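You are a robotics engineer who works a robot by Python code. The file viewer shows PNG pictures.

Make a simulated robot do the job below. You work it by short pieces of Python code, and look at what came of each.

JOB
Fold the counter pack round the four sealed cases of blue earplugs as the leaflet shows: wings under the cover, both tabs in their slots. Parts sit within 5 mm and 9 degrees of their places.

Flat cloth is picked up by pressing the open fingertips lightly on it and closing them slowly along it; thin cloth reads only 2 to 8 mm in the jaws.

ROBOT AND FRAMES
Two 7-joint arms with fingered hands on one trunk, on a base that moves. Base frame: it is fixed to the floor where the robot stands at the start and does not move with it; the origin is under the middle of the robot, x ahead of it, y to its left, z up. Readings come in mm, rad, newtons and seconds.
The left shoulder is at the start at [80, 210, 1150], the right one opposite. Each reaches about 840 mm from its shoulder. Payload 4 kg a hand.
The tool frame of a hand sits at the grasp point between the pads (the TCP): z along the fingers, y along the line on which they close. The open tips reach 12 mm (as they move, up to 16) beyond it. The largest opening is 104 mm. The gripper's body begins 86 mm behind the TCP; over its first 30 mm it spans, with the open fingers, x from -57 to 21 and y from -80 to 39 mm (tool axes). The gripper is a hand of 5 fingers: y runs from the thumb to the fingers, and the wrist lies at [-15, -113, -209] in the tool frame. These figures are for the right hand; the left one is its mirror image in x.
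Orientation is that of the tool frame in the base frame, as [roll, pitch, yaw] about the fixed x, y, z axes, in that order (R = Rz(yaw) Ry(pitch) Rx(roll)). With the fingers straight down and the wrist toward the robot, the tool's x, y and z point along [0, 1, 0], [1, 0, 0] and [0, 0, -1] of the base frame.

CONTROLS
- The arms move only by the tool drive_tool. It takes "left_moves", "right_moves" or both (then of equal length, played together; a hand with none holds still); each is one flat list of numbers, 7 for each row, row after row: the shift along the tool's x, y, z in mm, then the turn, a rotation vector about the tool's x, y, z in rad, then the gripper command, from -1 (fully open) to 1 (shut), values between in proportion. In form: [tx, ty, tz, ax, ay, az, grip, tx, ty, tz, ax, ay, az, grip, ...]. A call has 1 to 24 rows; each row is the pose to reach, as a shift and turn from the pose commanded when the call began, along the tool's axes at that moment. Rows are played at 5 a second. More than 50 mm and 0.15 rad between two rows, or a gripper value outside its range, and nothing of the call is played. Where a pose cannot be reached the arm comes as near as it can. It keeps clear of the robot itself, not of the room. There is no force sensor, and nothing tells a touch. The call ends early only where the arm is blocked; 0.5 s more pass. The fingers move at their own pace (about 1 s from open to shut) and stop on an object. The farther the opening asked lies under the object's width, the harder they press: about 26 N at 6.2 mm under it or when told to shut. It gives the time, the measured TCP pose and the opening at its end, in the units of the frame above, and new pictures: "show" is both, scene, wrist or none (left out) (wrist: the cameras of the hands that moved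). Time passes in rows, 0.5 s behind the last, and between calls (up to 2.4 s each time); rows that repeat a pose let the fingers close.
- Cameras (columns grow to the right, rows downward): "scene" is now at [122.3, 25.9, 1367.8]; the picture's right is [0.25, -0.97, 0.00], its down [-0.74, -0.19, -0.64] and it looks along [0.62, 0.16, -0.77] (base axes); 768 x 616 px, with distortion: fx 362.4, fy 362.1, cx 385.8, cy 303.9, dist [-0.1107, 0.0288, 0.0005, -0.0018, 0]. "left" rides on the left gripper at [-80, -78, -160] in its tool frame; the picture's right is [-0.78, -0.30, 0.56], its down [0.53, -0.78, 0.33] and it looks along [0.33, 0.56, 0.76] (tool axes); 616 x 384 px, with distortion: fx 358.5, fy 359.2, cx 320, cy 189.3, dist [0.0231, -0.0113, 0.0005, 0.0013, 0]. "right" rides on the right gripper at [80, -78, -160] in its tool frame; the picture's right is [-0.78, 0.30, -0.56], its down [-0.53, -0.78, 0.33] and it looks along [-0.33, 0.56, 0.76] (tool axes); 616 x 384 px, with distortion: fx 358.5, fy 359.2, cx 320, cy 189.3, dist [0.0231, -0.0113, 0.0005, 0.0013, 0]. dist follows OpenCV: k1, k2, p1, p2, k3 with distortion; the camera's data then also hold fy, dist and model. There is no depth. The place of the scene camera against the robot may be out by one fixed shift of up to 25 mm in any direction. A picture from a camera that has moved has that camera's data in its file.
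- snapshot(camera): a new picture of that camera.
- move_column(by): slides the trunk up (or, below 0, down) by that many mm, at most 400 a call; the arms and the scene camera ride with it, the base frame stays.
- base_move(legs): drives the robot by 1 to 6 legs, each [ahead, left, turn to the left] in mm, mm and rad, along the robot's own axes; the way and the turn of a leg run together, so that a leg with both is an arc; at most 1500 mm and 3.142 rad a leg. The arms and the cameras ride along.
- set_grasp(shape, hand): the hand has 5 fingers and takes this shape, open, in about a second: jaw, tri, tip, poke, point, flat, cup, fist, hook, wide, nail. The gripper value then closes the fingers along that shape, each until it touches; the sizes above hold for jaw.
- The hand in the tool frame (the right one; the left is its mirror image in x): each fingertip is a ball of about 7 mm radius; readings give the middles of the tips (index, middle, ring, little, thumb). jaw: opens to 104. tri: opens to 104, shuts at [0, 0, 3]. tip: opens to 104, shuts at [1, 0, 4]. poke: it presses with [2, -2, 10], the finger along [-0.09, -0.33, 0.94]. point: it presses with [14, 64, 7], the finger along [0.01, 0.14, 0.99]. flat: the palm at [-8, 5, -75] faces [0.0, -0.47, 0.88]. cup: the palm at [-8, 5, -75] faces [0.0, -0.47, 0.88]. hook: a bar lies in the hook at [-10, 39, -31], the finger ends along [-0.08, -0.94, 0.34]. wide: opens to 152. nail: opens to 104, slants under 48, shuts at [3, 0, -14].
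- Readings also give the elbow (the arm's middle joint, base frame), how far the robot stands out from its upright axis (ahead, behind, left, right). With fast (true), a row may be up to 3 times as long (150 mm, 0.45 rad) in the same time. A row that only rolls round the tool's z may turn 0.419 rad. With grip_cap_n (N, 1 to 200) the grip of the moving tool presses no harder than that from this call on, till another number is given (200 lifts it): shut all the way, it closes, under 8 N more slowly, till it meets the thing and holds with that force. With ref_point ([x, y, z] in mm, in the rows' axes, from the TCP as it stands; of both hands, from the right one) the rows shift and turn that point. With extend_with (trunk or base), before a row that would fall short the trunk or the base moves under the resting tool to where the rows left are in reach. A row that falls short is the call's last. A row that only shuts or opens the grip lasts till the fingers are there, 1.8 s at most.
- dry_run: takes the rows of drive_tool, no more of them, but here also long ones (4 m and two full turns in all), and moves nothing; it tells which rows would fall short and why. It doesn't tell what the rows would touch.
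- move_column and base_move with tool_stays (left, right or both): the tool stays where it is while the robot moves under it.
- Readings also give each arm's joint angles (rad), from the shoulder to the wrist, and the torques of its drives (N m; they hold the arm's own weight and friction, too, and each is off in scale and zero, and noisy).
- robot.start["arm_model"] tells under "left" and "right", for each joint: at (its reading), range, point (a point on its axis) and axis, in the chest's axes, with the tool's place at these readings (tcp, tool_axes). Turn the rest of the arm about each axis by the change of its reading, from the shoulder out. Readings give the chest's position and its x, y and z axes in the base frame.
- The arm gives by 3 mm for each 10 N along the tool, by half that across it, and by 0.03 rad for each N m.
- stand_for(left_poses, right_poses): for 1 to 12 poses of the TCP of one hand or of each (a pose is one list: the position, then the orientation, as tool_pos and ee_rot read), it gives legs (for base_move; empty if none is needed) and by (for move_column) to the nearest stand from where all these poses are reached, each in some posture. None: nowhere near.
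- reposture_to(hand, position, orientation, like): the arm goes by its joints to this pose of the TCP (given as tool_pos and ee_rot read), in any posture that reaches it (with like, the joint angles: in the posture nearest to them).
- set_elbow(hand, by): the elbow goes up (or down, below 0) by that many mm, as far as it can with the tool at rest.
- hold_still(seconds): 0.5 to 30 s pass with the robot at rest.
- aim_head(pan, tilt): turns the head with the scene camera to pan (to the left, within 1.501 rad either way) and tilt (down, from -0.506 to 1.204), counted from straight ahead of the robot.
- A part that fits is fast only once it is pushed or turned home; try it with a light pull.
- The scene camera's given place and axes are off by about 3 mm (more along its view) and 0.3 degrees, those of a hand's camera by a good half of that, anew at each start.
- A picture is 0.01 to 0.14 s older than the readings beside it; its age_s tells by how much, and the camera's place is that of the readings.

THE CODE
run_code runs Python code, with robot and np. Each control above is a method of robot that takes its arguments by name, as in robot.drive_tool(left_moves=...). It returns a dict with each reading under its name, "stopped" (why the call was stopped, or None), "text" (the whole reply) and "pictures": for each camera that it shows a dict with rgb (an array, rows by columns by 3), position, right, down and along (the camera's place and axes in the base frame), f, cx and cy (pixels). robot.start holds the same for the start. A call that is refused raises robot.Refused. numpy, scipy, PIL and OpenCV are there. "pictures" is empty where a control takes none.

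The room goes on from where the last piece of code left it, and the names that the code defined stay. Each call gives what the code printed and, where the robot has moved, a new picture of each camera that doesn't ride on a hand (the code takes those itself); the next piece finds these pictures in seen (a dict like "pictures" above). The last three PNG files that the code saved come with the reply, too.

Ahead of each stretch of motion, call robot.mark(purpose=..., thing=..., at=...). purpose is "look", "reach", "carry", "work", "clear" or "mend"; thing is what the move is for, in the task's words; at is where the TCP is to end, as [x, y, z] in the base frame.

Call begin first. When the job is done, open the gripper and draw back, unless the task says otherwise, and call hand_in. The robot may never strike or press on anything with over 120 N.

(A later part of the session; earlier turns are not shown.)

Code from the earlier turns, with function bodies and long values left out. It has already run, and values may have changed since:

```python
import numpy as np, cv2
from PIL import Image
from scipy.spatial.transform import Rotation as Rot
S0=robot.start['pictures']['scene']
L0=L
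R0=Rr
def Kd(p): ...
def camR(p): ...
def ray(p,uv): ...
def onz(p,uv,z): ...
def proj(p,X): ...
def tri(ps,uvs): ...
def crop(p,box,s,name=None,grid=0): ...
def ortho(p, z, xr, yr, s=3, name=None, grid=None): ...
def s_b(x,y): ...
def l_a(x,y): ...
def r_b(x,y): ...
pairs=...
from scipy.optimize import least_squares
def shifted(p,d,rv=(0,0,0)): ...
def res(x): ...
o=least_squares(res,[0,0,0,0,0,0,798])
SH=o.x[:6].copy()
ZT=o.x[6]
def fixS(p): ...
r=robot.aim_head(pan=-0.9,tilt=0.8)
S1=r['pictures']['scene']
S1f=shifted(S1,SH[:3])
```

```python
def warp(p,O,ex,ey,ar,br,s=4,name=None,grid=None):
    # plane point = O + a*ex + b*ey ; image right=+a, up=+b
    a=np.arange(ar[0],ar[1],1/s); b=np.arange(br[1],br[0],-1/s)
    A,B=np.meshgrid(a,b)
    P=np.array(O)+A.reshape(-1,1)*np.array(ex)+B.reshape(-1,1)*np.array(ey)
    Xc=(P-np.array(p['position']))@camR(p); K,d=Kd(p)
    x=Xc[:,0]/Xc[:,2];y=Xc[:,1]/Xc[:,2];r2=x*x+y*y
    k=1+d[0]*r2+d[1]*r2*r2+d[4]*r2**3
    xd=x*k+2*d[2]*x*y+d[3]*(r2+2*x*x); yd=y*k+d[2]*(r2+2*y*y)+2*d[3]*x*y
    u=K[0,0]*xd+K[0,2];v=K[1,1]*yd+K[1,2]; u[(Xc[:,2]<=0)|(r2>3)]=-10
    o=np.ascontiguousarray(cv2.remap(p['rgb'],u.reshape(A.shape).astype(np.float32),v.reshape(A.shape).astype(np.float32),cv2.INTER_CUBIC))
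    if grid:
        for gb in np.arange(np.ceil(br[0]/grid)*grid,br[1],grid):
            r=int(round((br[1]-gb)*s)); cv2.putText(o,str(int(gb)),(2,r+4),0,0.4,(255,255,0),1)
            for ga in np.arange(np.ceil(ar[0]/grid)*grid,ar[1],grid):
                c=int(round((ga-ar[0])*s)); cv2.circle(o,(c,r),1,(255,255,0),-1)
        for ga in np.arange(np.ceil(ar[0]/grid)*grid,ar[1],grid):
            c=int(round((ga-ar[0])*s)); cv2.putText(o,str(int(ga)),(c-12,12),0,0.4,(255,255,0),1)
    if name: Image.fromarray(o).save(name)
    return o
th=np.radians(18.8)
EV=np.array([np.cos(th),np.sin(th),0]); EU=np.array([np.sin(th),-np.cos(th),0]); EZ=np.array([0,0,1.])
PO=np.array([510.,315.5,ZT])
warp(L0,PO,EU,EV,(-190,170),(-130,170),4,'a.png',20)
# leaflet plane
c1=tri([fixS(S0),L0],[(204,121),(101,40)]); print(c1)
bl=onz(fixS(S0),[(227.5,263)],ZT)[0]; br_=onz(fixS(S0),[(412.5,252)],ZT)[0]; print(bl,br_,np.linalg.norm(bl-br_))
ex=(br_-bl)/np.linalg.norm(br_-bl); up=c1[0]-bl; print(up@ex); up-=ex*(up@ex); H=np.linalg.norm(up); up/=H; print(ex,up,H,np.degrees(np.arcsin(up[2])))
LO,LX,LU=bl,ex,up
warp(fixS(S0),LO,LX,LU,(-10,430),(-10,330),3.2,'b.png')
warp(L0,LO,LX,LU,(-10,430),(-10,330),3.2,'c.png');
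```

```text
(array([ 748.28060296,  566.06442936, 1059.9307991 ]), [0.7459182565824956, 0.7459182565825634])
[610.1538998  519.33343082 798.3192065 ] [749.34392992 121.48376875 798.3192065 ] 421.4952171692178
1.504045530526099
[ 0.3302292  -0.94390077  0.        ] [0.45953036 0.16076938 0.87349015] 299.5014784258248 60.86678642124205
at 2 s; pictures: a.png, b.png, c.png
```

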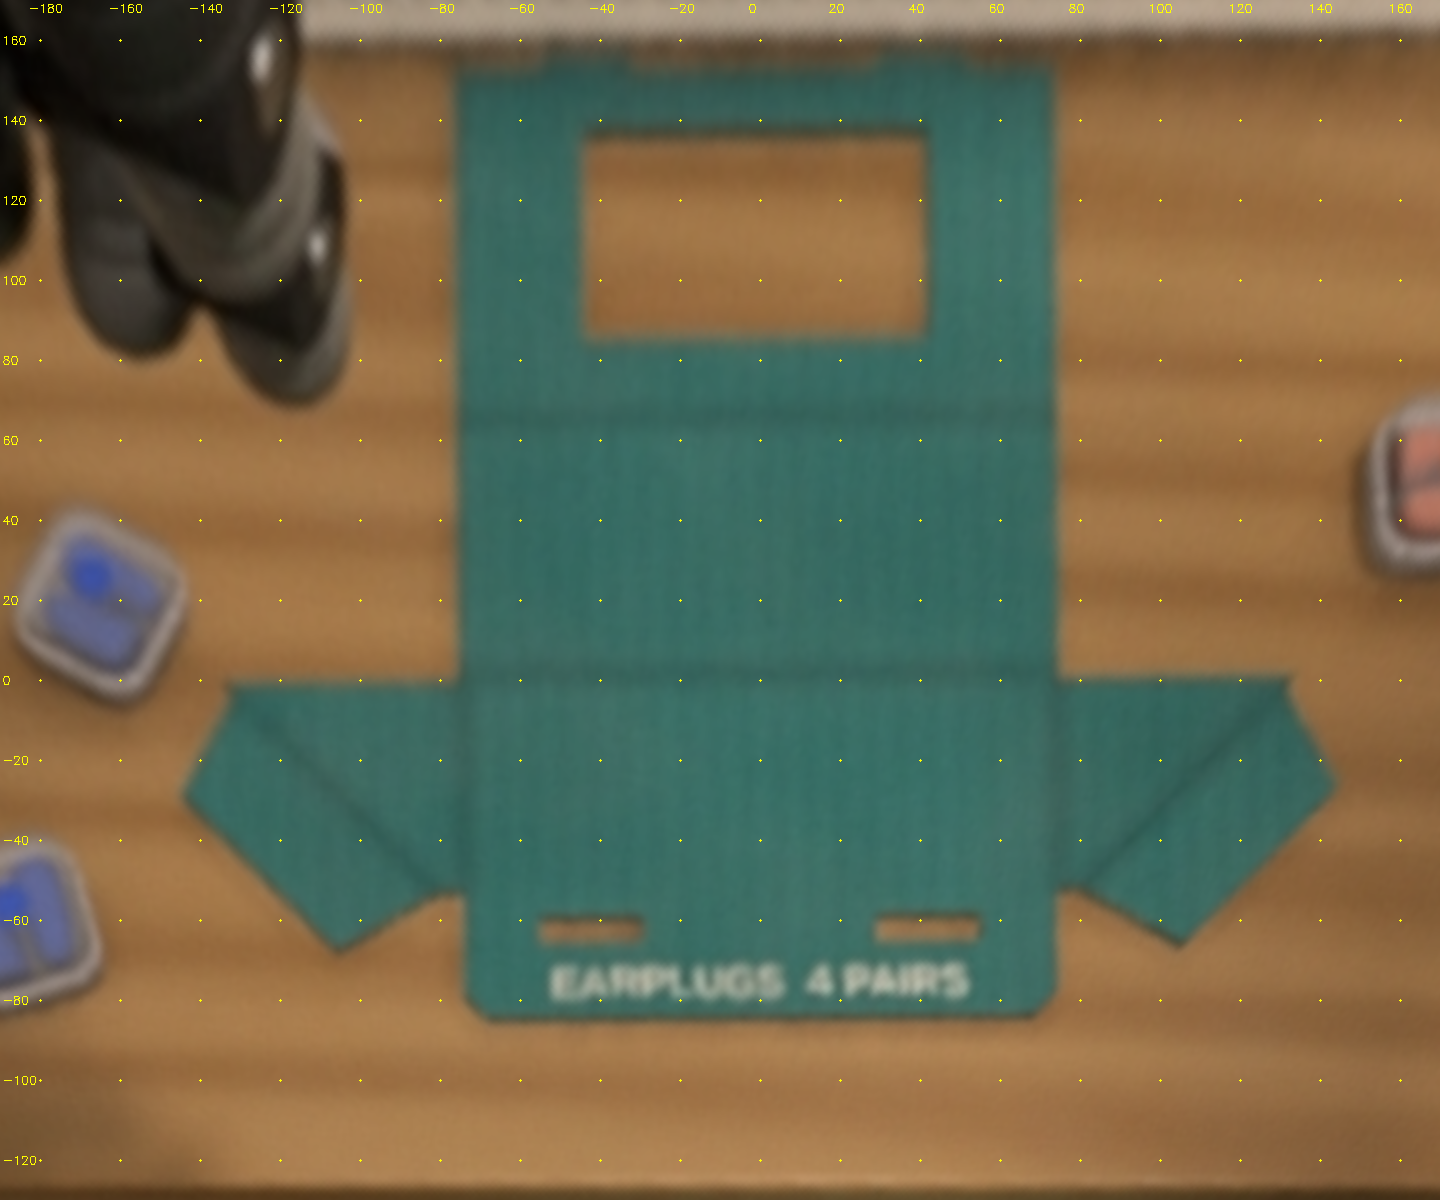

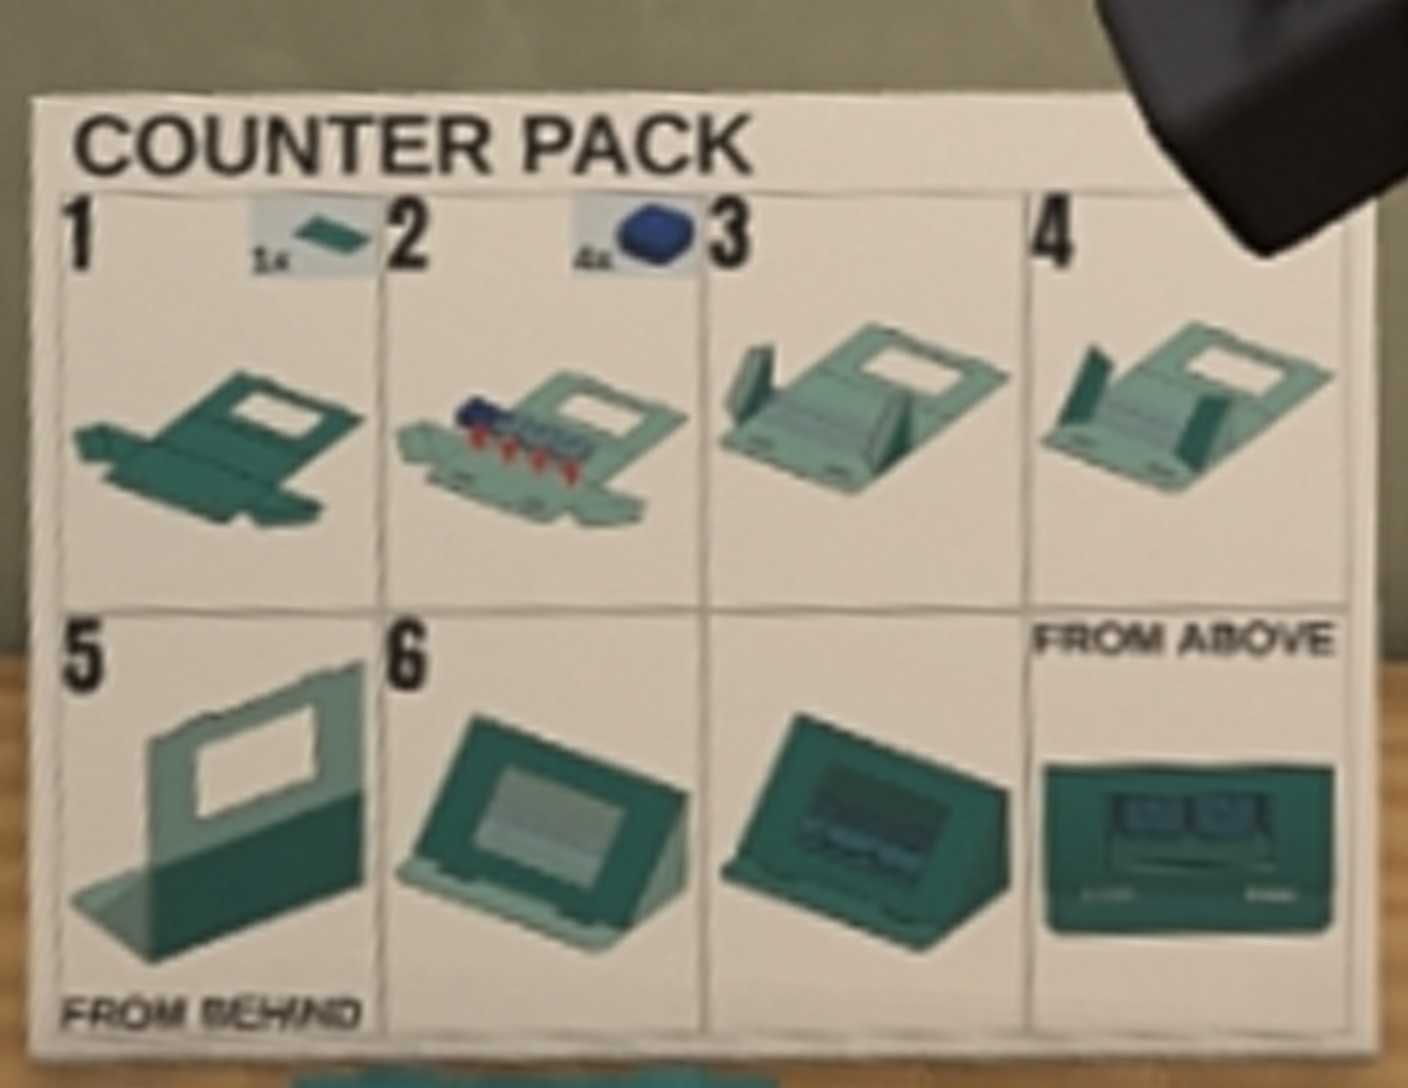

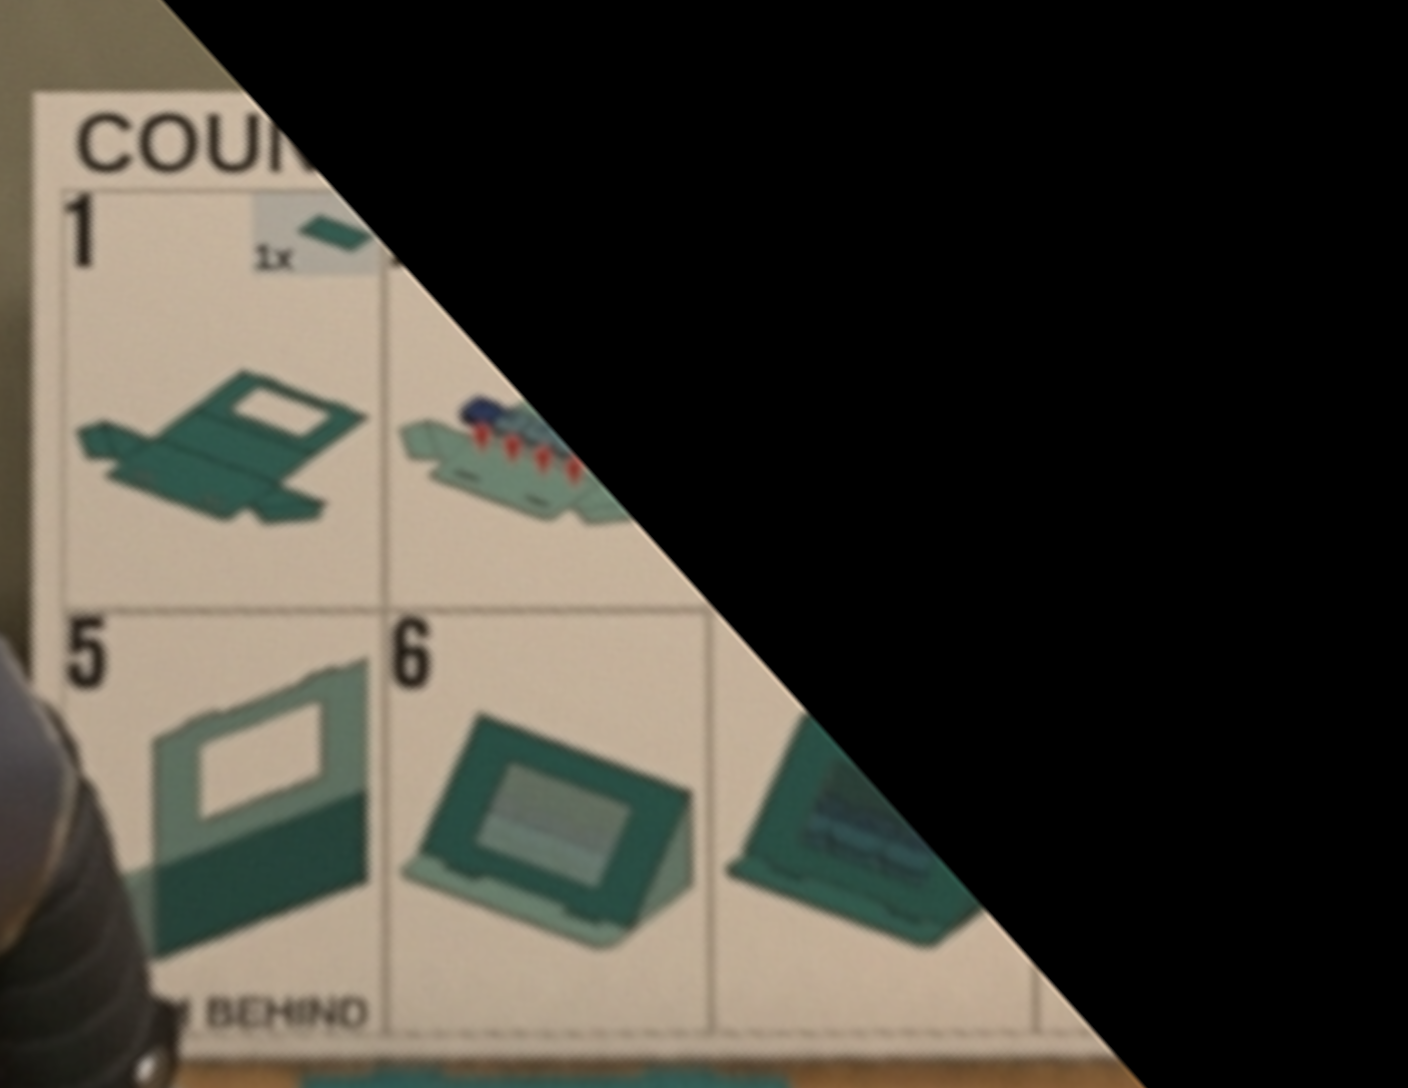

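```python
th=np.radians(19.1)
EV=np.array([np.cos(th),np.sin(th),0]); EU=np.array([np.sin(th),-np.cos(th),0])
def toP(X): 
    X=np.array(X,float)-PO; return np.stack([X@EU,X@EV,X@EZ],-1)
def W(u,v,h=0): return PO+u*EU+v*EV+h*EZ
print(toP(onz(fixS(S0),[(197,495),(183,610),(215,490),(245,487),(277,474),(541,452)],0)).round())
print('table corners',toP(onz(fixS(S0),[(147,378),(212,212),(693,344)],ZT)).round())
print('robot',toP([0,0,0]))
crop(S0,(0,330,330,616),3.5,'a.png')
warp(R0,LO,LX,LU,(290,430),(0,110),9,'b.png')
warp(fixS(S0),LO,LX,LU,(190,430),(0,130),6,'c.png');
```

```text
[[-487. -146. -798.]
 [-461. -476. -798.]
 [-425. -131. -798.]
 [-318. -126. -798.]
 [-208.  -86. -798.]
 [ 768.  -92. -798.]]
table corners [[-251. -126.    0.]
 [-244.  364.    0.]
 [ 791. -138.    0.]]
robot [ 131.25025331 -585.16119233 -798.3192065 ]
at 2 s; pictures: a.png, b.png, c.png
```

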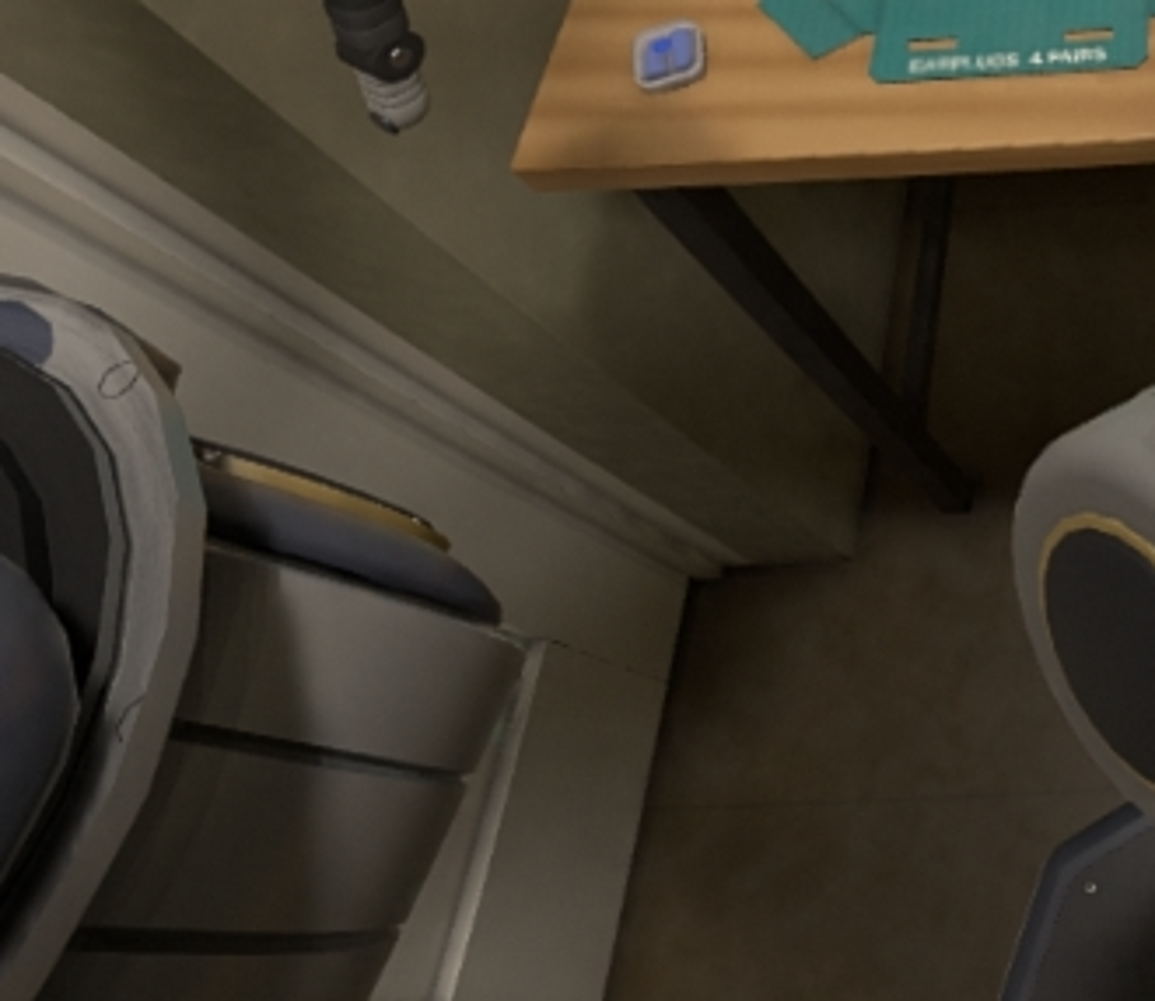

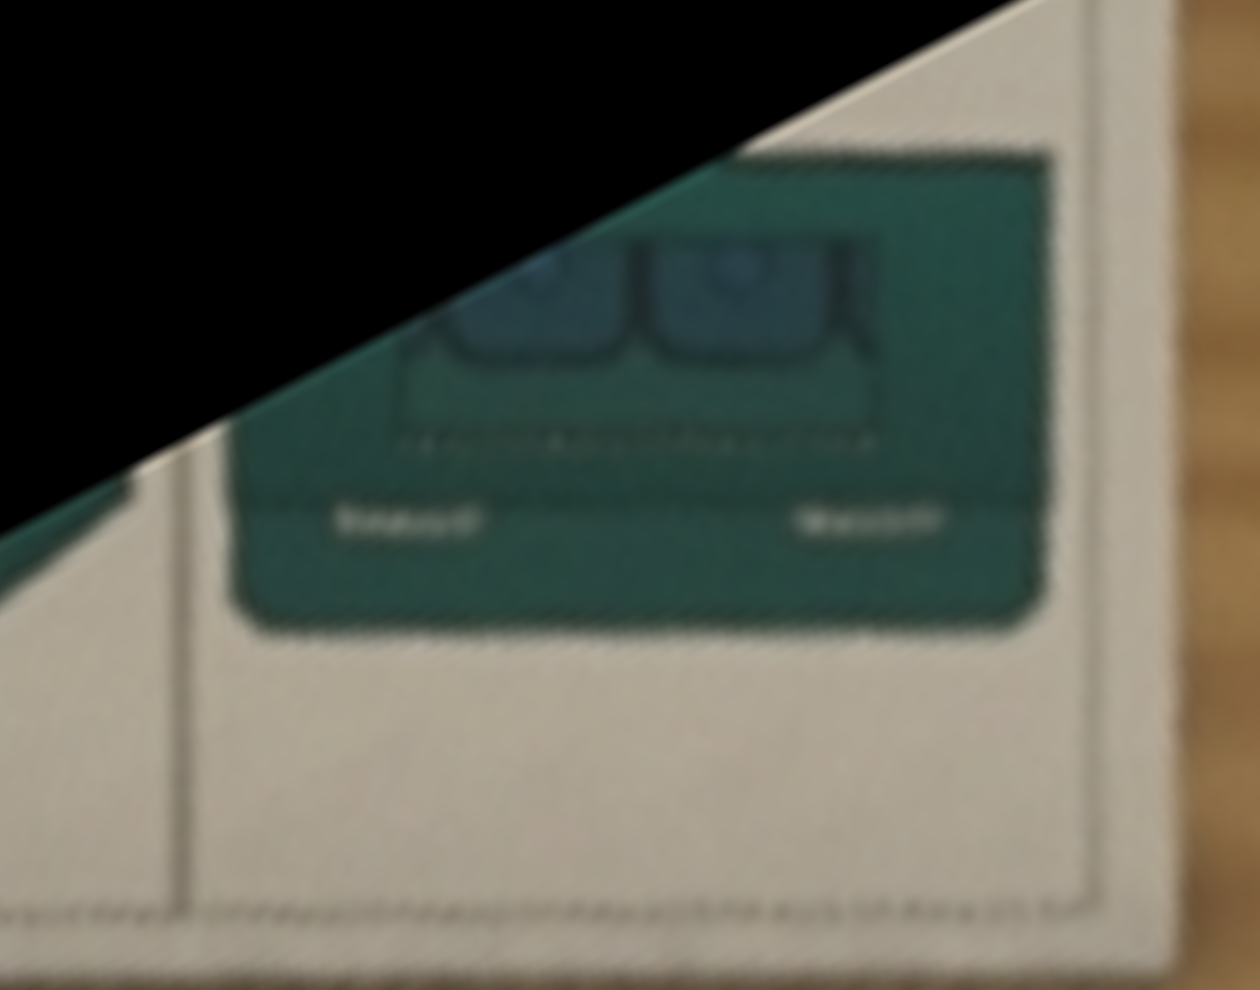

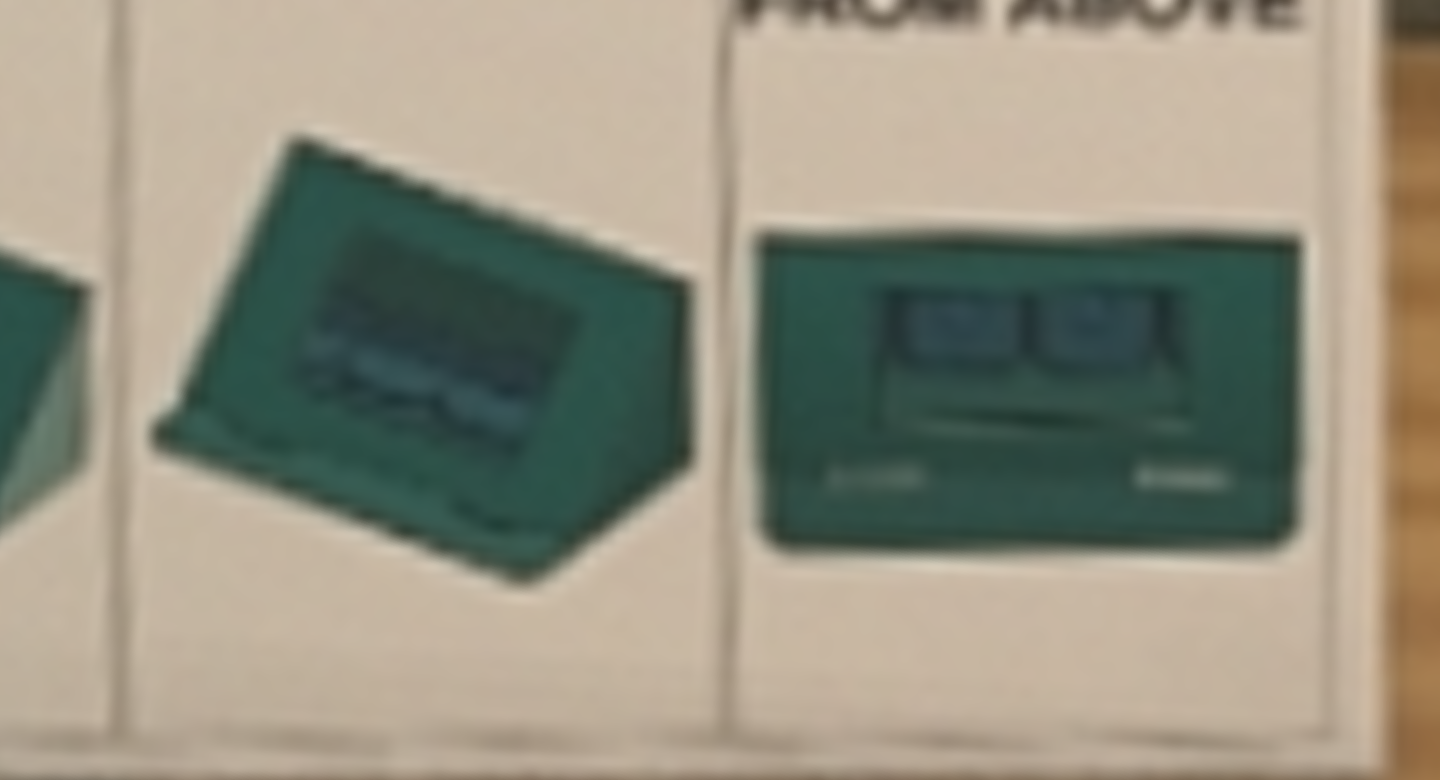

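```python
AM=robot.start['arm_model']
def fk(hand,q):
    m=AM[hand]; Rm=np.eye(3); t=np.zeros(3); pts=[]; axs=[]
    for i in range(7):
        p=np.array(m['point'][i]); a=np.array(m['axis'][i]); a=a/np.linalg.norm(a)
        pts.append(Rm@p+t); axs.append(Rm@a)
        Ri=Rot.from_rotvec(a*(q[i]-m['at'][i])).as_matrix()
        t=t+Rm@(p-Ri@p); Rm=Rm@Ri
    return Rm@np.array(m['tcp'])+t, Rm@np.array(m['tool_axes']).T, np.array(pts), np.array(axs)
def Rz(a): return Rot.from_rotvec([0,0,a]).as_matrix()
def ik(hand,P,Rt,base,q0,w=3.0):
    # base=(x,y,heading,chest z)
    B=Rz(base[2]); o=np.array([base[0],base[1],base[3]])+B@np.array([5.3,0.8,0])
    Pc=B.T@(P-o); Rc=B.T@Rt; rg=np.array(AM[hand]['range']); q0=np.clip(q0,rg[:,0]+1e-3,rg[:,1]-1e-3)
    def f(q):
        p,R_,_,_=fk(hand,q); return np.r_[p-Pc,300*Rot.from_matrix(R_@Rc.T).as_rotvec(),w*(q-q0)]
    s=least_squares(f,q0,bounds=(rg[:,0],rg[:,1]),max_nfev=60); p,R_,pts,_=fk(hand,s.x)
    return s.x,np.linalg.norm(s.fun[:6]),pts@B.T+o
for h in ('left','right'):
    m=AM[h]; pt=np.array(m['point']); print(h,np.linalg.norm(np.diff(pt,axis=0),axis=1).round(),np.linalg.norm(pt[3]-pt[1]),np.linalg.norm(pt[5]-pt[3]))
    q=np.zeros(7); print(fk(h,q)[2].round(), fk(h,q)[3].round(2))
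def Rdown(yaw,pitch=0,roll=0):
    # yaw: direction of tool y (base frame); pitch>0: fingers point forward; roll about tool y
    y=np.array([np.cos(yaw),np.sin(yaw),0]); z=np.array([0,0,-1.]); x=np.cross(y,z)
    M=np.c_[x,y,z]
    return M@Rot.from_rotvec([-pitch,0,0]).as_matrix()@Rot.from_rotvec([0,roll,0]).as_matrix()
def pose(P,R_): return [float(v) for v in np.r_[P,Rot.from_matrix(R_).as_euler('xyz')]]
print(Rdown(0,0.3).round(2))
Dp=onz(S1f,[(201.2,274.3)],ZT+10)[0]; print(Dp,toP(Dp))
for yaw in (-0.7,0.0,0.7):
    print(yaw,robot.stand_for(right_poses=[pose(Dp,Rdown(yaw))])['text'])
print(robot.stand_for(right_poses=[pose(Dp,Rdown(-0.5)),pose(W(18,-18,10),Rdown(th))],left_poses=[pose(W(-165,19,8),Rdown(th-0.5)),pose(W(-185,-60,8),Rdown(th+0.3))])['text'])
```

```text
left [ 70.  90. 211.  98. 204.  70.] 300.66459718430434 300.6854502632277
[[  78.  208.   71.]
 [  78.  208.    1.]
 [  78.  208.  -89.]
 [  59.  209. -299.]
 [  79.  209. -395.]
 [  79.  209. -599.]
 [  79.  209. -670.]] [[-0. -0.  1.]
 [-0. -1. -0.]
 [-0. -0.  1.]
 [ 0. -1. -0.]
 [-0. -0.  1.]
 [ 0. -1. -0.]
 [-0. -0.  1.]]
right [ 70.  90. 211.  98. 204.  70.] 300.71059176557117 300.69324900968434
[[  78. -212.   70.]
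 [  78. -212.   -0.]
 [  78. -212.  -90.]
 [  59. -212. -300.]
 [  79. -211. -396.]
 [  79. -211. -600.]
 [  79. -211. -670.]] [[ 0.  0. -1.]
 [ 0. -1. -0.]
 [ 0.  0. -1.]
 [ 0. -1. -0.]
 [ 0.  0. -1.]
 [-0. -1. -0.]
 [ 0.  0. -1.]]
[[ 0.    0.96  0.3 ]
 [ 1.    0.    0.  ]
 [ 0.    0.3  -0.96]]
[ 844.62599955 -300.9192508   808.3192065 ] [691.98031699 114.50106212  10.        ]
-0.7 legs: [[225.0, 0.0, 0.0]]
by: 0.0
0.0 legs: [[225.0, 0.0, 0.0]]
by: 0.0
0.7 legs: [[225.0, -75.0, 0.0]]
by: -100.0
legs: [[225.0, 0.0, 0.0]]
by: 0.0
at 2 s; pictures: scene
```

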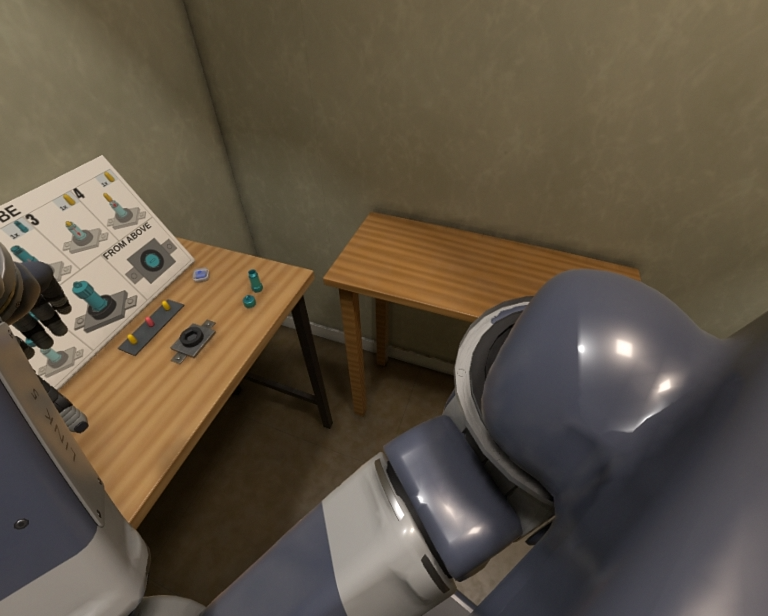

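```python
S0f=fixS(S0)
for uv in [(47,433),(50,440)]:
    v=ray(S0f,[uv])[0]; o=toP(S0f['position']); d=np.array([v@EU,v@EV,v[2]])
    for uu in (-470,-420): print(uv,(o+d*(uu-o[0])/d[0]).round())
def stance(u,v,hd,z=1150.7):
    b=W(u,v); return (b[0],b[1],hd,z)
def ikbest(hand,P,Rt,base,swivel=0.6):
    s=1 if hand=='left' else -1
    best=None
    for q0 in ([0.5,0.5,-0.7,1.8,0.3,-1.3,0],[0.9,0.7,-0.9,1.8,0.8,-1.3,0]):
        q0=np.array(q0)*(np.array([1,1,1,1,1,1,1]))
        q,e,pts=ik(hand,P,Rt,base,q0,1.0)
        yield q,e,pts
for st in [stance(110,-500,th),stance(110,-500,th,1200),stance(80,-490,th)]:
    print('stance',np.round(st,2))
    for nm,h,P,Rt in [('D','right',Dp,Rdown(-0.5)),('D','right',Dp,Rdown(0.0)),('C','right',W(245,85,8),Rdown(th+0.45)),('plR','right',W(18,-18,10),Rdown(th)),('A','left',W(-165,19,8),Rdown(th-0.5)),('B','left',W(-185,-60,8),Rdown(th+0.3)),('plL','left',W(-18,-18,10),Rdown(th)),('cov','right',W(59,100,0),Rdown(th+1.57))]:
        for q,e,pts in ikbest(h,P,Rt,st):
            print(nm,q.round(2),round(e,1),'elbow',toP(pts[3]).round(),'wrist',toP(pts[5]).round())
```

```text
(47, 433) [-470. -188.  -79.]
(47, 433) [-420. -209.  -27.]
(50, 440) [-470. -197.  -93.]
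(50, 440) [-420. -217.  -40.]
stance [7.3520e+01 4.7950e+01 3.3000e-01 1.1507e+03]
D [ 0.76  1.01 -0.49  0.7   0.14 -1.05  0.44] 0.0 elbow [ 496. -244.  178.] wrist [618.  27. 219.]
D [ 0.86  1.08 -0.86  0.7   0.4  -1.02  0.57] 0.0 elbow [ 528. -259.  200.] wrist [618.  27. 219.]
D [ 0.82  1.05 -0.42  0.61  0.54 -0.99 -0.3 ] 0.0 elbow [ 510. -251.  187.] wrist [669.   2. 219.]
D [ 0.91  1.11 -0.79  0.61  0.81 -0.93 -0.2 ] 0.0 elbow [ 537. -268.  205.] wrist [669.   2. 219.]
C [ 0.42  0.63 -0.69  1.43  0.49 -1.27 -0.14] 0.0 elbow [ 399. -272.  100.] wrist [308. -11. 217.]
C [ 0.6   0.76 -1.03  1.43  0.64 -1.18  0.02] 0.0 elbow [ 447. -262.  127.] wrist [308. -11. 217.]
plR [-0.28  0.66 -0.79  1.43 -0.09 -1.57  1.02] 0.0 elbow [ 287. -246.  107.] wrist [  33. -132.  219.]
plR [-0.14  0.79 -1.08  1.43  0.09 -1.57  1.17] 0.0 elbow [ 310. -210.  134.] wrist [  33. -132.  219.]
A [ 0.81  0.48 -0.59  1.59  0.66 -1.45 -0.6 ] 0.0 elbow [-196. -338.   80.] wrist [-233.  -73.  217.]
A [ 1.07  0.63 -1.02  1.59  0.84 -1.32 -0.45] 0.0 elbow [-255. -351.  104.] wrist [-233.  -73.  217.]
B [ 0.74  0.08 -0.49  2.01 -0.   -1.44  0.07] 0.0 elbow [-110. -418.   53.] wrist [-166. -173.  217.]
B [ 1.07  0.1  -0.85  2.01  0.02 -1.44  0.1 ] 0.0 elbow [-122. -421.   53.] wrist [-166. -173.  217.]
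plL [ 0.43  0.26 -0.76  1.88 -0.04 -1.46  0.36] 0.0 elbow [-139. -364.   60.] wrist [ -33. -132.  219.]
plL [ 0.71  0.39 -1.15  1.88  0.06 -1.46  0.52] 0.0 elbow [-184. -347.   73.] wrist [ -33. -132.  219.]
cov [-0.17  1.08 -0.41  0.52  0.97 -1.34 -1.28] 0.0 elbow [ 286. -163.  194.] wrist [172. 115. 209.]
cov [-0.1   1.12 -0.73  0.52  1.25 -1.28 -1.25] 0.0 elbow [ 309. -153.  208.] wrist [172. 115. 209.]
stance [7.352e+01 4.795e+01 3.300e-01 1.200e+03]
D [ 0.74  0.99 -0.51  0.58  0.14 -0.91  0.47] 0.0 elbow [ 490. -245.  221.] wrist [618.  27. 219.]
D [ 0.83  1.05 -0.89  0.58  0.4  -0.88  0.59] 0.0 elbow [ 518. -256.  241.] wrist [618.  27. 219.]
D [ 0.79  1.03 -0.42  0.47  0.58 -0.85 -0.36] 0.0 elbow [ 504. -248.  231.] wrist [669.   2. 219.]
D [ 0.87  1.07 -0.79  0.47  0.85 -0.8  -0.28] 0.0 elbow [ 526. -261.  246.] wrist [669.   2. 219.]
C [ 0.43  0.56 -0.71  1.34  0.48 -1.13 -0.19] 0.0 elbow [ 394. -288.  139.] wrist [308. -11. 217.]
C [ 0.6   0.68 -1.06  1.34  0.61 -1.05 -0.03] 0.0 elbow [ 438. -276.  163.] wrist [308. -11. 217.]
plR [-0.27  0.59 -0.82  1.35 -0.13 -1.44  1.06] 0.0 elbow [ 294. -262.  145.] wrist [  33. -132.  219.]
plR [-0.13  0.71 -1.11  1.35  0.03 -1.45  1.21] 0.0 elbow [ 314. -227.  168.] wrist [  33. -132.  219.]
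A [ 0.81  0.4  -0.6   1.5   0.64 -1.33 -0.69] 0.0 elbow [-182. -354.  120.] wrist [-233.  -73.  217.]
A [ 1.09  0.54 -1.05  1.5   0.8  -1.21 -0.54] 0.0 elbow [-238. -364.  141.] wrist [-233.  -73.  217.]
B [ 0.73 -0.02 -0.46  1.91 -0.02 -1.25  0.02] 0.0 elbow [ -90. -440.  103.] wrist [-166. -173.  217.]
B [ 1.02 -0.03 -0.74  1.91 -0.03 -1.25  0.01] 0.0 elbow [ -87. -440.  103.] wrist [-166. -173.  217.]
plL [ 0.46  0.16 -0.76  1.79 -0.09 -1.29  0.33] 0.0 elbow [-126. -393.  104.] wrist [ -33. -132.  219.]
plL [ 0.77  0.24 -1.15  1.79 -0.04 -1.29  0.44] 0.0 elbow [-158. -382.  109.] wrist [ -33. -132.  219.]
cov [-0.21  1.07 -0.34  0.34  0.95 -1.24 -1.41] 0.0 elbow [ 274. -166.  242.] wrist [172. 115. 209.]
cov [-0.16  1.1  -0.67  0.34  1.24 -1.19 -1.38] 0.0 elbow [ 292. -158.  251.] wrist [172. 115. 209.]
stance [7.3150e+01 7.9570e+01 3.3000e-01 1.1507e+03]
D [ 0.79  1.05 -0.48  0.62  0.19 -1.    0.37] 0.0 elbow [ 477. -237.  188.] wrist [618.  27. 219.]
D [ 0.89  1.12 -0.86  0.62  0.46 -0.97  0.5 ] 0.0 elbow [ 505. -251.  209.] wrist [618.  27. 219.]
D [ 0.84  1.11 -0.4   0.49  0.59 -0.96 -0.4 ] 0.0 elbow [ 490. -239.  202.] wrist [669.   2. 219.]
D [ 0.92  1.15 -0.76  0.49  0.87 -0.91 -0.33] 0.0 elbow [ 513. -255.  217.] wrist [669.   2. 219.]
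C [ 0.5   0.59 -0.68  1.47  0.52 -1.3  -0.22] 0.0 elbow [ 376. -277.   95.] wrist [308. -11. 217.]
C [ 0.7   0.73 -1.03  1.47  0.67 -1.2  -0.06] 0.0 elbow [ 427. -270.  122.] wrist [308. -11. 217.]
plR [-0.18  0.58 -0.82  1.55 -0.12 -1.59  0.96] 0.0 elbow [ 278. -253.   94.] wrist [  33. -132.  219.]
plR [-0.03  0.71 -1.1   1.55  0.05 -1.6   1.12] 0.0 elbow [ 303. -217.  119.] wrist [  33. -132.  219.]
A [ 0.78  0.42 -0.61  1.66  0.61 -1.45 -0.53] 0.0 elbow [-214. -337.   73.] wrist [-233.  -73.  217.]
A [ 1.07  0.58 -1.06  1.66  0.77 -1.32 -0.37] 0.0 elbow [-275. -346.   97.] wrist [-233.  -73.  217.]
B [ 0.68  0.02 -0.53  2.07 -0.08 -1.44  0.14] 0.0 elbow [-130. -422.   53.] wrist [-166. -173.  217.]
B [ 0.99  0.02 -0.84  2.07 -0.08 -1.44  0.14] 0.0 elbow [-132. -422.   53.] wrist [-166. -173.  217.]
plL [ 0.36  0.27 -0.8   1.88 -0.09 -1.49  0.46] 0.0 elbow [-166. -349.   60.] wrist [ -33. -132.  219.]
plL [ 0.62  0.4  -1.17  1.88  0.01 -1.5   0.62] 0.0 elbow [-209. -328.   74.] wrist [ -33. -132.  219.]
cov [-0.07  1.   -0.47  0.67  1.   -1.4  -1.26] 0.0 elbow [ 283. -163.  176.] wrist [172. 115. 209.]
cov [ 0.02  1.06 -0.78  0.67  1.26 -1.32 -1.21] 0.0 elbow [ 310. -152.  193.] wrist [172. 115. 209.]
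at 2 s; pictures: none, as the robot has not moved
```

```python
def bluedot(p,uv,r=5):
    im=p['rgb'].astype(float); x,y=int(round(uv[0])),int(round(uv[1]))
    sub=im[y-r:y+r+1,x-r:x+r+1]; s=sub[...,2]-0.5*(sub[...,0]+sub[...,1]); s=np.clip(s-0.8*s.max(),0,None)
    yy,xx=np.mgrid[-r:r+1,-r:r+1]; return (x+(s*xx).sum()/s.sum(),y+(s*yy).sum()/s.sum())
dA=[bluedot(S0,(209.5,309)),bluedot(L0,(313,220))]; dB=[bluedot(S0,(189,343)),bluedot(L0,(334,271))]; dC=[bluedot(S0,(409,274)),bluedot(R0,(182,109))]
for n,ps,d in (('A',[S0f,L0],dA),('B',[S0f,L0],dB),('C',[S0f,R0],dC)):
    X,e=tri(ps,d); print(n,toP(X).round(1),np.round(e,1),toP(onz(ps[1],[d[1]],ZT+14)).round(1))
tiles=[]
for p,c in ((L0,(-165,16)),(L0,(-186,-62)),(R0,(243,80)),(S1f,(692,114))):
    row=[warp(p,W(c[0],c[1],h),EU,EV,(-35,35),(-35,35),5,None,10) for h in (7,14)]
    tiles.append(np.vstack(row))
Image.fromarray(np.hstack(tiles)).save('a.png')
```

```text
A [-162.9   16.    14.4] [0. 0.] [[-163.    16.2   14. ]]
B [-184.   -62.9   13.7] [0.2 0.2] [[-183.8  -62.8   14. ]]
C [242.8  84.2   7.9] [0.1 0.1] [[242.  80.  14.]]
at 2 s; pictures: a.png
```

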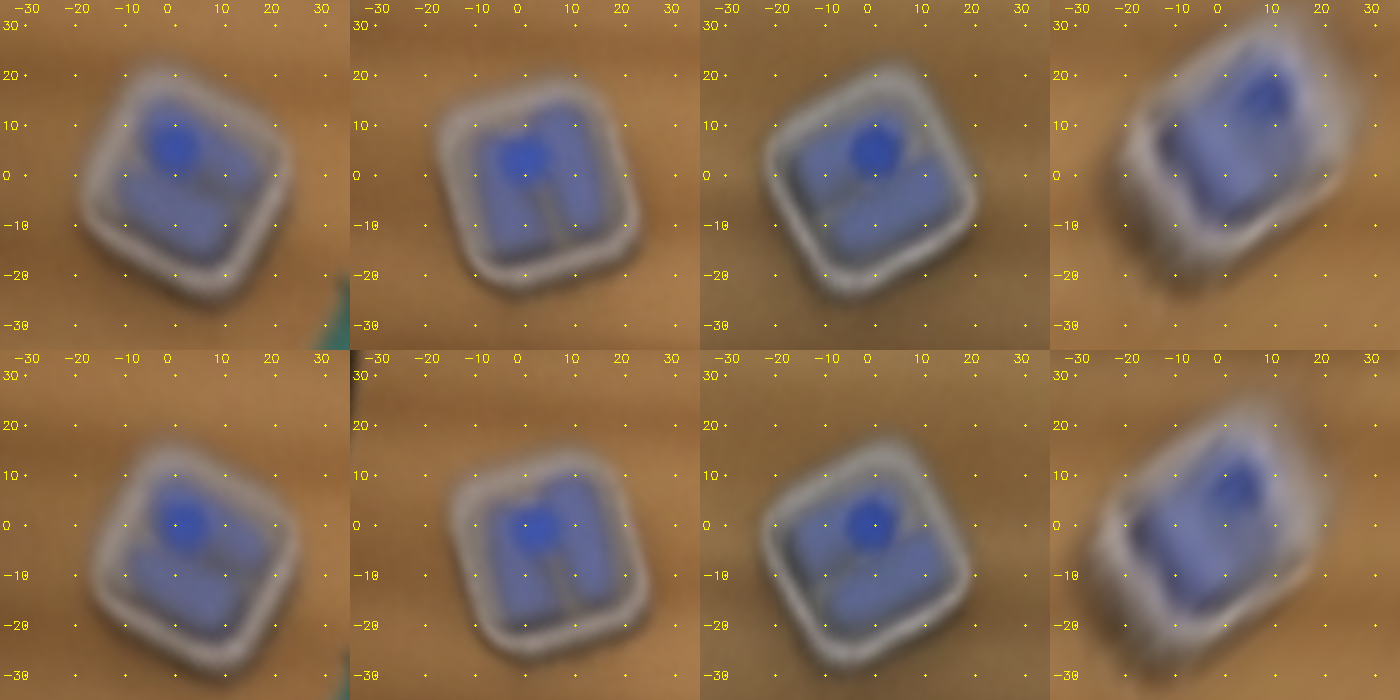

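```python
print(toP(onz(S0f,[(242.9,489.1),(250,455.7),(212.9,491.4)],0)).round())
ST=stance(100,-510,th); print(ST)
cur=(-2.9,1.1,-0.002,1150.7)
def rel(P,Rt,a,b):
    M=Rz(b[2]-a[2]); return M@(P-np.array([a[0],a[1],0]))+np.array([b[0],b[1],0]), M@Rt
PL,RL=W(-163,-10,110),Rdown(th-np.radians(27))
PR,RR=W(242,55,110),Rdown(th+np.radians(30))
pl,rl=rel(PL,RL,ST,cur); pr,rr=rel(PR,RR,ST,cur); print(pl,pr)
ql,e,pts=ik('left',pl,rl,cur,np.array([0.8,0.6,-0.8,1.6,0.6,-1.5,-0.5]),1.0); print(ql.round(2),e,pts[3].round())
qr,e,pts=ik('right',pr,rr,cur,np.array([0.5,0.8,-0.9,1.5,0.6,-1.5,-0.1]),1.0); print(qr.round(2),e,pts[3].round())
for h,q1 in (('left',ql),('right',qr)):
    q0=np.array(AM[h]['at'])
    for t in np.linspace(0,1,9):
        p,R_,pts,_=fk(h,q0+t*(q1-q0)); o=np.array([2.4,1.9,1150.7])
        print(h,round(t,2),'tcp',(p+o).round(),toP(p+o).round(),'z',R_[:,2].round(2),'elbow',(pts[3]+o).round(),'wrist',(pts[5]+o).round())
```

```text
[[-325. -132. -798.]
 [-315.  -15. -798.]
 [-432. -136. -798.]]
(np.float64(60.7978446975697), np.float64(54.12398030490391), np.float64(0.33335788713091696), 1150.7)
[497.62499965 263.09947467 908.3192065 ] [ 561.81487019 -142.02971525  908.3192065 ]
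[ 0.85  0.68 -0.65  1.79  0.78 -1.68 -0.32] 0.001829841388322577 [189. 350. 908.]
[ 0.53  0.84 -0.78  1.59  0.71 -1.5  -0.05] 0.0006407208967712385 [ 259. -331.  941.]
left 0.0 tcp [ 301.  354. 1047.] [-105. -185.  248.] z [ 0.  0. -1.] elbow [  37.  476. 1018.] wrist [ 187.  369. 1256.]
left 0.12 tcp [260. 357. 948.] [-121. -223.  150.] z [-0.21 -0.26 -0.94] elbow [-28. 419. 965.] wrist [ 192.  415. 1170.]
left 0.25 tcp [235. 310. 872.] [ -85. -262.   74.] z [-0.3  -0.52 -0.8 ] elbow [-57. 345. 921.] wrist [ 188.  424. 1076.]
left 0.38 tcp [247. 237. 833.] [ -12. -274.   35.] z [-0.3  -0.69 -0.66] elbow [-47. 273. 887.] wrist [ 201.  398. 1003.]
left 0.5 tcp [295. 172. 832.] [  65. -250.   34.] z [-0.27 -0.76 -0.59] elbow [ -4. 220. 863.] wrist [241. 359. 971.]
left 0.62 tcp [361. 137. 858.] [ 120. -199.   60.] z [-0.21 -0.75 -0.63] elbow [ 60. 201. 851.] wrist [297. 330. 983.]
left 0.75 tcp [425. 140. 891.] [ 138. -138.   92.] z [-0.13 -0.63 -0.77] elbow [125. 220. 854.] wrist [ 349.  319. 1029.]
left 0.88 tcp [473. 181. 910.] [115. -79. 112.] z [-0.03 -0.38 -0.92] elbow [174. 274. 873.] wrist [ 384.  320. 1082.]
left 1.0 tcp [497. 264. 908.] [ 44. -29. 110.] z [ 0.  0. -1.] elbow [188. 350. 908.] wrist [ 403.  329. 1118.]
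right 0.0 tcp [ 427.  -13. 1114.] [ 283. -186.  316.] z [ 0.  0. -1.] elbow [ 191.   55. 1062.] wrist [ 313.  -28. 1324.]
right 0.12 tcp [ 481.  -29. 1142.] [ 316. -140.  344.] z [ 0.2  -0.05 -0.98] elbow [ 242.   20. 1043.] wrist [ 329.  -39. 1325.]
right 0.25 tcp [ 523.  -42. 1157.] [ 343. -104.  359.] z [ 0.34 -0.11 -0.94] elbow [ 283.  -26. 1026.] wrist [ 348.  -48. 1319.]
right 0.38 tcp [ 558.  -54. 1155.] [364. -76. 357.] z [ 0.41 -0.16 -0.9 ] elbow [ 311.  -78. 1009.] wrist [ 371.  -58. 1303.]
right 0.5 tcp [ 584.  -66. 1131.] [384. -55. 333.] z [ 0.43 -0.2  -0.88] elbow [ 326. -135.  994.] wrist [ 397.  -74. 1279.]
right 0.62 tcp [ 600.  -81. 1088.] [404. -45. 290.] z [ 0.4 -0.2 -0.9] elbow [ 327. -191.  979.] wrist [ 424.  -98. 1248.]
right 0.75 tcp [ 603. -101. 1031.] [424. -48. 233.] z [ 0.31 -0.18 -0.94] elbow [ 315. -245.  965.] wrist [ 447. -129. 1209.]
right 0.88 tcp [ 590. -123.  968.] [440. -68. 170.] z [ 0.17 -0.11 -0.98] elbow [ 292. -292.  953.] wrist [ 464. -168. 1165.]
right 1.0 tcp [ 562. -141.  908.] [ 448. -100.  110.] z [ 0. -0. -1.] elbow [ 260. -330.  941.] wrist [ 471. -211. 1118.]
at 2 s; pictures: none, as the robot has not moved
```

```python
def brief(r):
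    print('stopped:',r['stopped'],'clock',r['clock'])
    for h in ('left','right'):
        print(h,'P',toP(r[h+'_tool_pos']).round(1),'rpy',r[h+'_ee_rot'],'gap',r[h+'_finger_gap'],'q',np.round(r[h+'_joint angles'],2),'elbow',toP(r[h+'_elbow']).round())
robot.mark(purpose="reach",thing="cases of blue earplugs",at=[float(x) for x in PL])
r=robot.set_grasp(shape='tri',hand='left'); print(r['left_fingertips'])
r=robot.reposture_to(hand='left',position=[float(x) for x in pl],orientation=pose(pl,rl)[3:],like=[float(x) for x in ql]); brief(r)
robot.mark(purpose="reach",thing="cases of blue earplugs",at=[float(x) for x in PR])
r=robot.set_grasp(shape='tri',hand='right'); print(r['right_fingertips'])
r=robot.reposture_to(hand='right',position=[float(x) for x in pr],orientation=pose(pr,rr)[3:],like=[float(x) for x in qr]); print(r['text'])
```

```text
[[-8.0, 58.4, 3.1], [8.6, 59.0, 4.3], [24.8, -6.0, -52.7], [36.9, -8.3, -55.2], [-0.8, -58.8, 2.2]]
Traceback (most recent call last):
  File "code13", line 8, in <module>
    r=robot.reposture_to(hand='left',position=[float(x) for x in pl],orientation=pose(pl,rl)[3:],like=[float(x) for x in ql]); brief(r)
Refused: it found no way there; nothing moved
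at 3 s; pictures: scene
```

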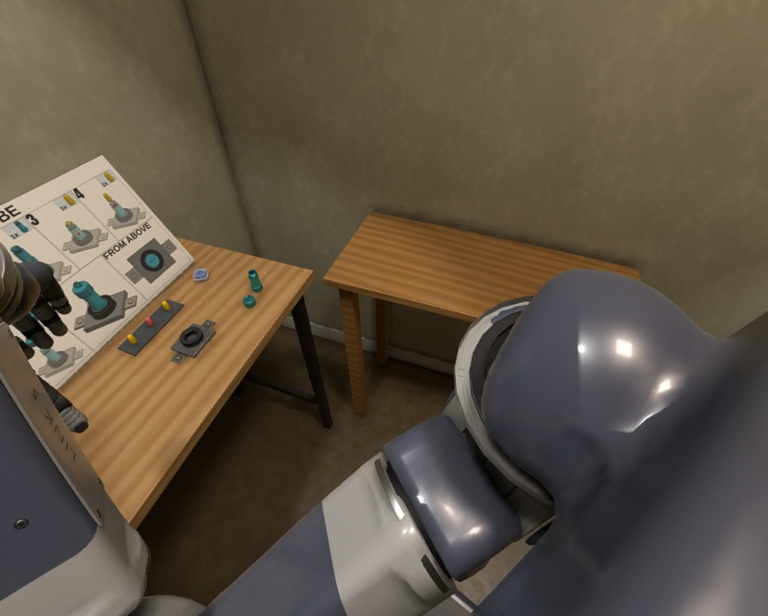

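```python
robot.mark(purpose="reach",thing="cases of blue earplugs",at=[float(x) for x in PR])
r=robot.set_grasp(shape='tri',hand='right'); print(r['right_fingertips'])
r=robot.reposture_to(hand='right',position=[float(x) for x in pr],orientation=pose(pr,rr)[3:],like=[float(x) for x in qr]); brief(r)
robot.mark(purpose="reach",thing="cases of blue earplugs",at=[float(x) for x in PL])
try:
    r=robot.reposture_to(hand='left',position=[float(x) for x in pl],orientation=pose(pl,rl)[3:],like=[float(x) for x in ql]); brief(r)
except robot.Refused as e: print(e)
print(r['text'])
```

```text
[[8.2, 58.0, 3.3], [-9.0, 59.4, 3.1], [-24.7, -7.3, -49.5], [-37.2, -8.6, -56.1], [-0.5, -59.3, 1.7]]
stopped: None clock 7.8
left P [-105.  -184.   246.4] rpy [-3.14, 0.001, 1.571] gap 102.1 q [-1.45 -1.16  2.46  2.26  1.51 -1.9   0.31] elbow [-308. -395.  219.]
right P [ 448.9 -100.2  110.1] rpy [-3.137, -0.001, 2.094] gap 102.0 q [ 0.55  0.86 -0.8   1.59  0.73 -1.5  -0.04] elbow [ 535. -447.  144.]
it found no way there; nothing moved
clock: 7.8
left_tool_pos: [301.8, 354.5, 1044.7]
left_ee_rot: [-3.14, 0.001, 1.571]
left_finger_gap: 102.1
left_shape: tri
left_fingertips: [[-8.0, 58.4, 3.1], [8.6, 59.0, 4.3], [25.2, -6.9, -54.7], [37.4, -8.3, -63.0], [-0.3, -60.2, 2.0]]
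left_joint angles: [-1.454, -1.161, 2.461, 2.264, 1.511, -1.904, 0.312]
left_joint torques: [0.2, -12.53, 3.39, -1.54, -0.31, 0.7, 0.0]
left_elbow: [36.0, 476.8, 1017.2]
right_tool_pos: [562.2, -141.5, 908.4]
right_ee_rot: [-3.137, -0.001, 2.094]
right_finger_gap: 102.0
right_shape: tri
right_fingertips: [[8.2, 58.0, 3.3], [-9.0, 59.4, 3.1], [-24.6, -6.9, -55.9], [-36.5, -7.9, -61.5], [0.1, -60.5, 1.9]]
right_joint angles: [0.546, 0.86, -0.801, 1.593, 0.733, -1.499, -0.038]
right_joint torques: [0.52, 10.63, 1.64, 4.76, 0.03, 0.51, -0.19]
right_elbow: [262.9, -336.4, 942.6]
trunk travel left (down, up): [-525.0, 315.0]
robot x, y, heading: [-2.9, 1.1, -0.002]
stands out: [637.0, 270.0, 540.0, 406.0]
chest position: [2.7, 0.5, 1149.8]
chest axes: [[1.0, 0.0, -0.0019], [0.0, 1.0, -0.0006], [0.0019, 0.0006, 1.0]]
head pan, tilt: [-0.902, 0.801]
at 8 s; pictures: scene
```

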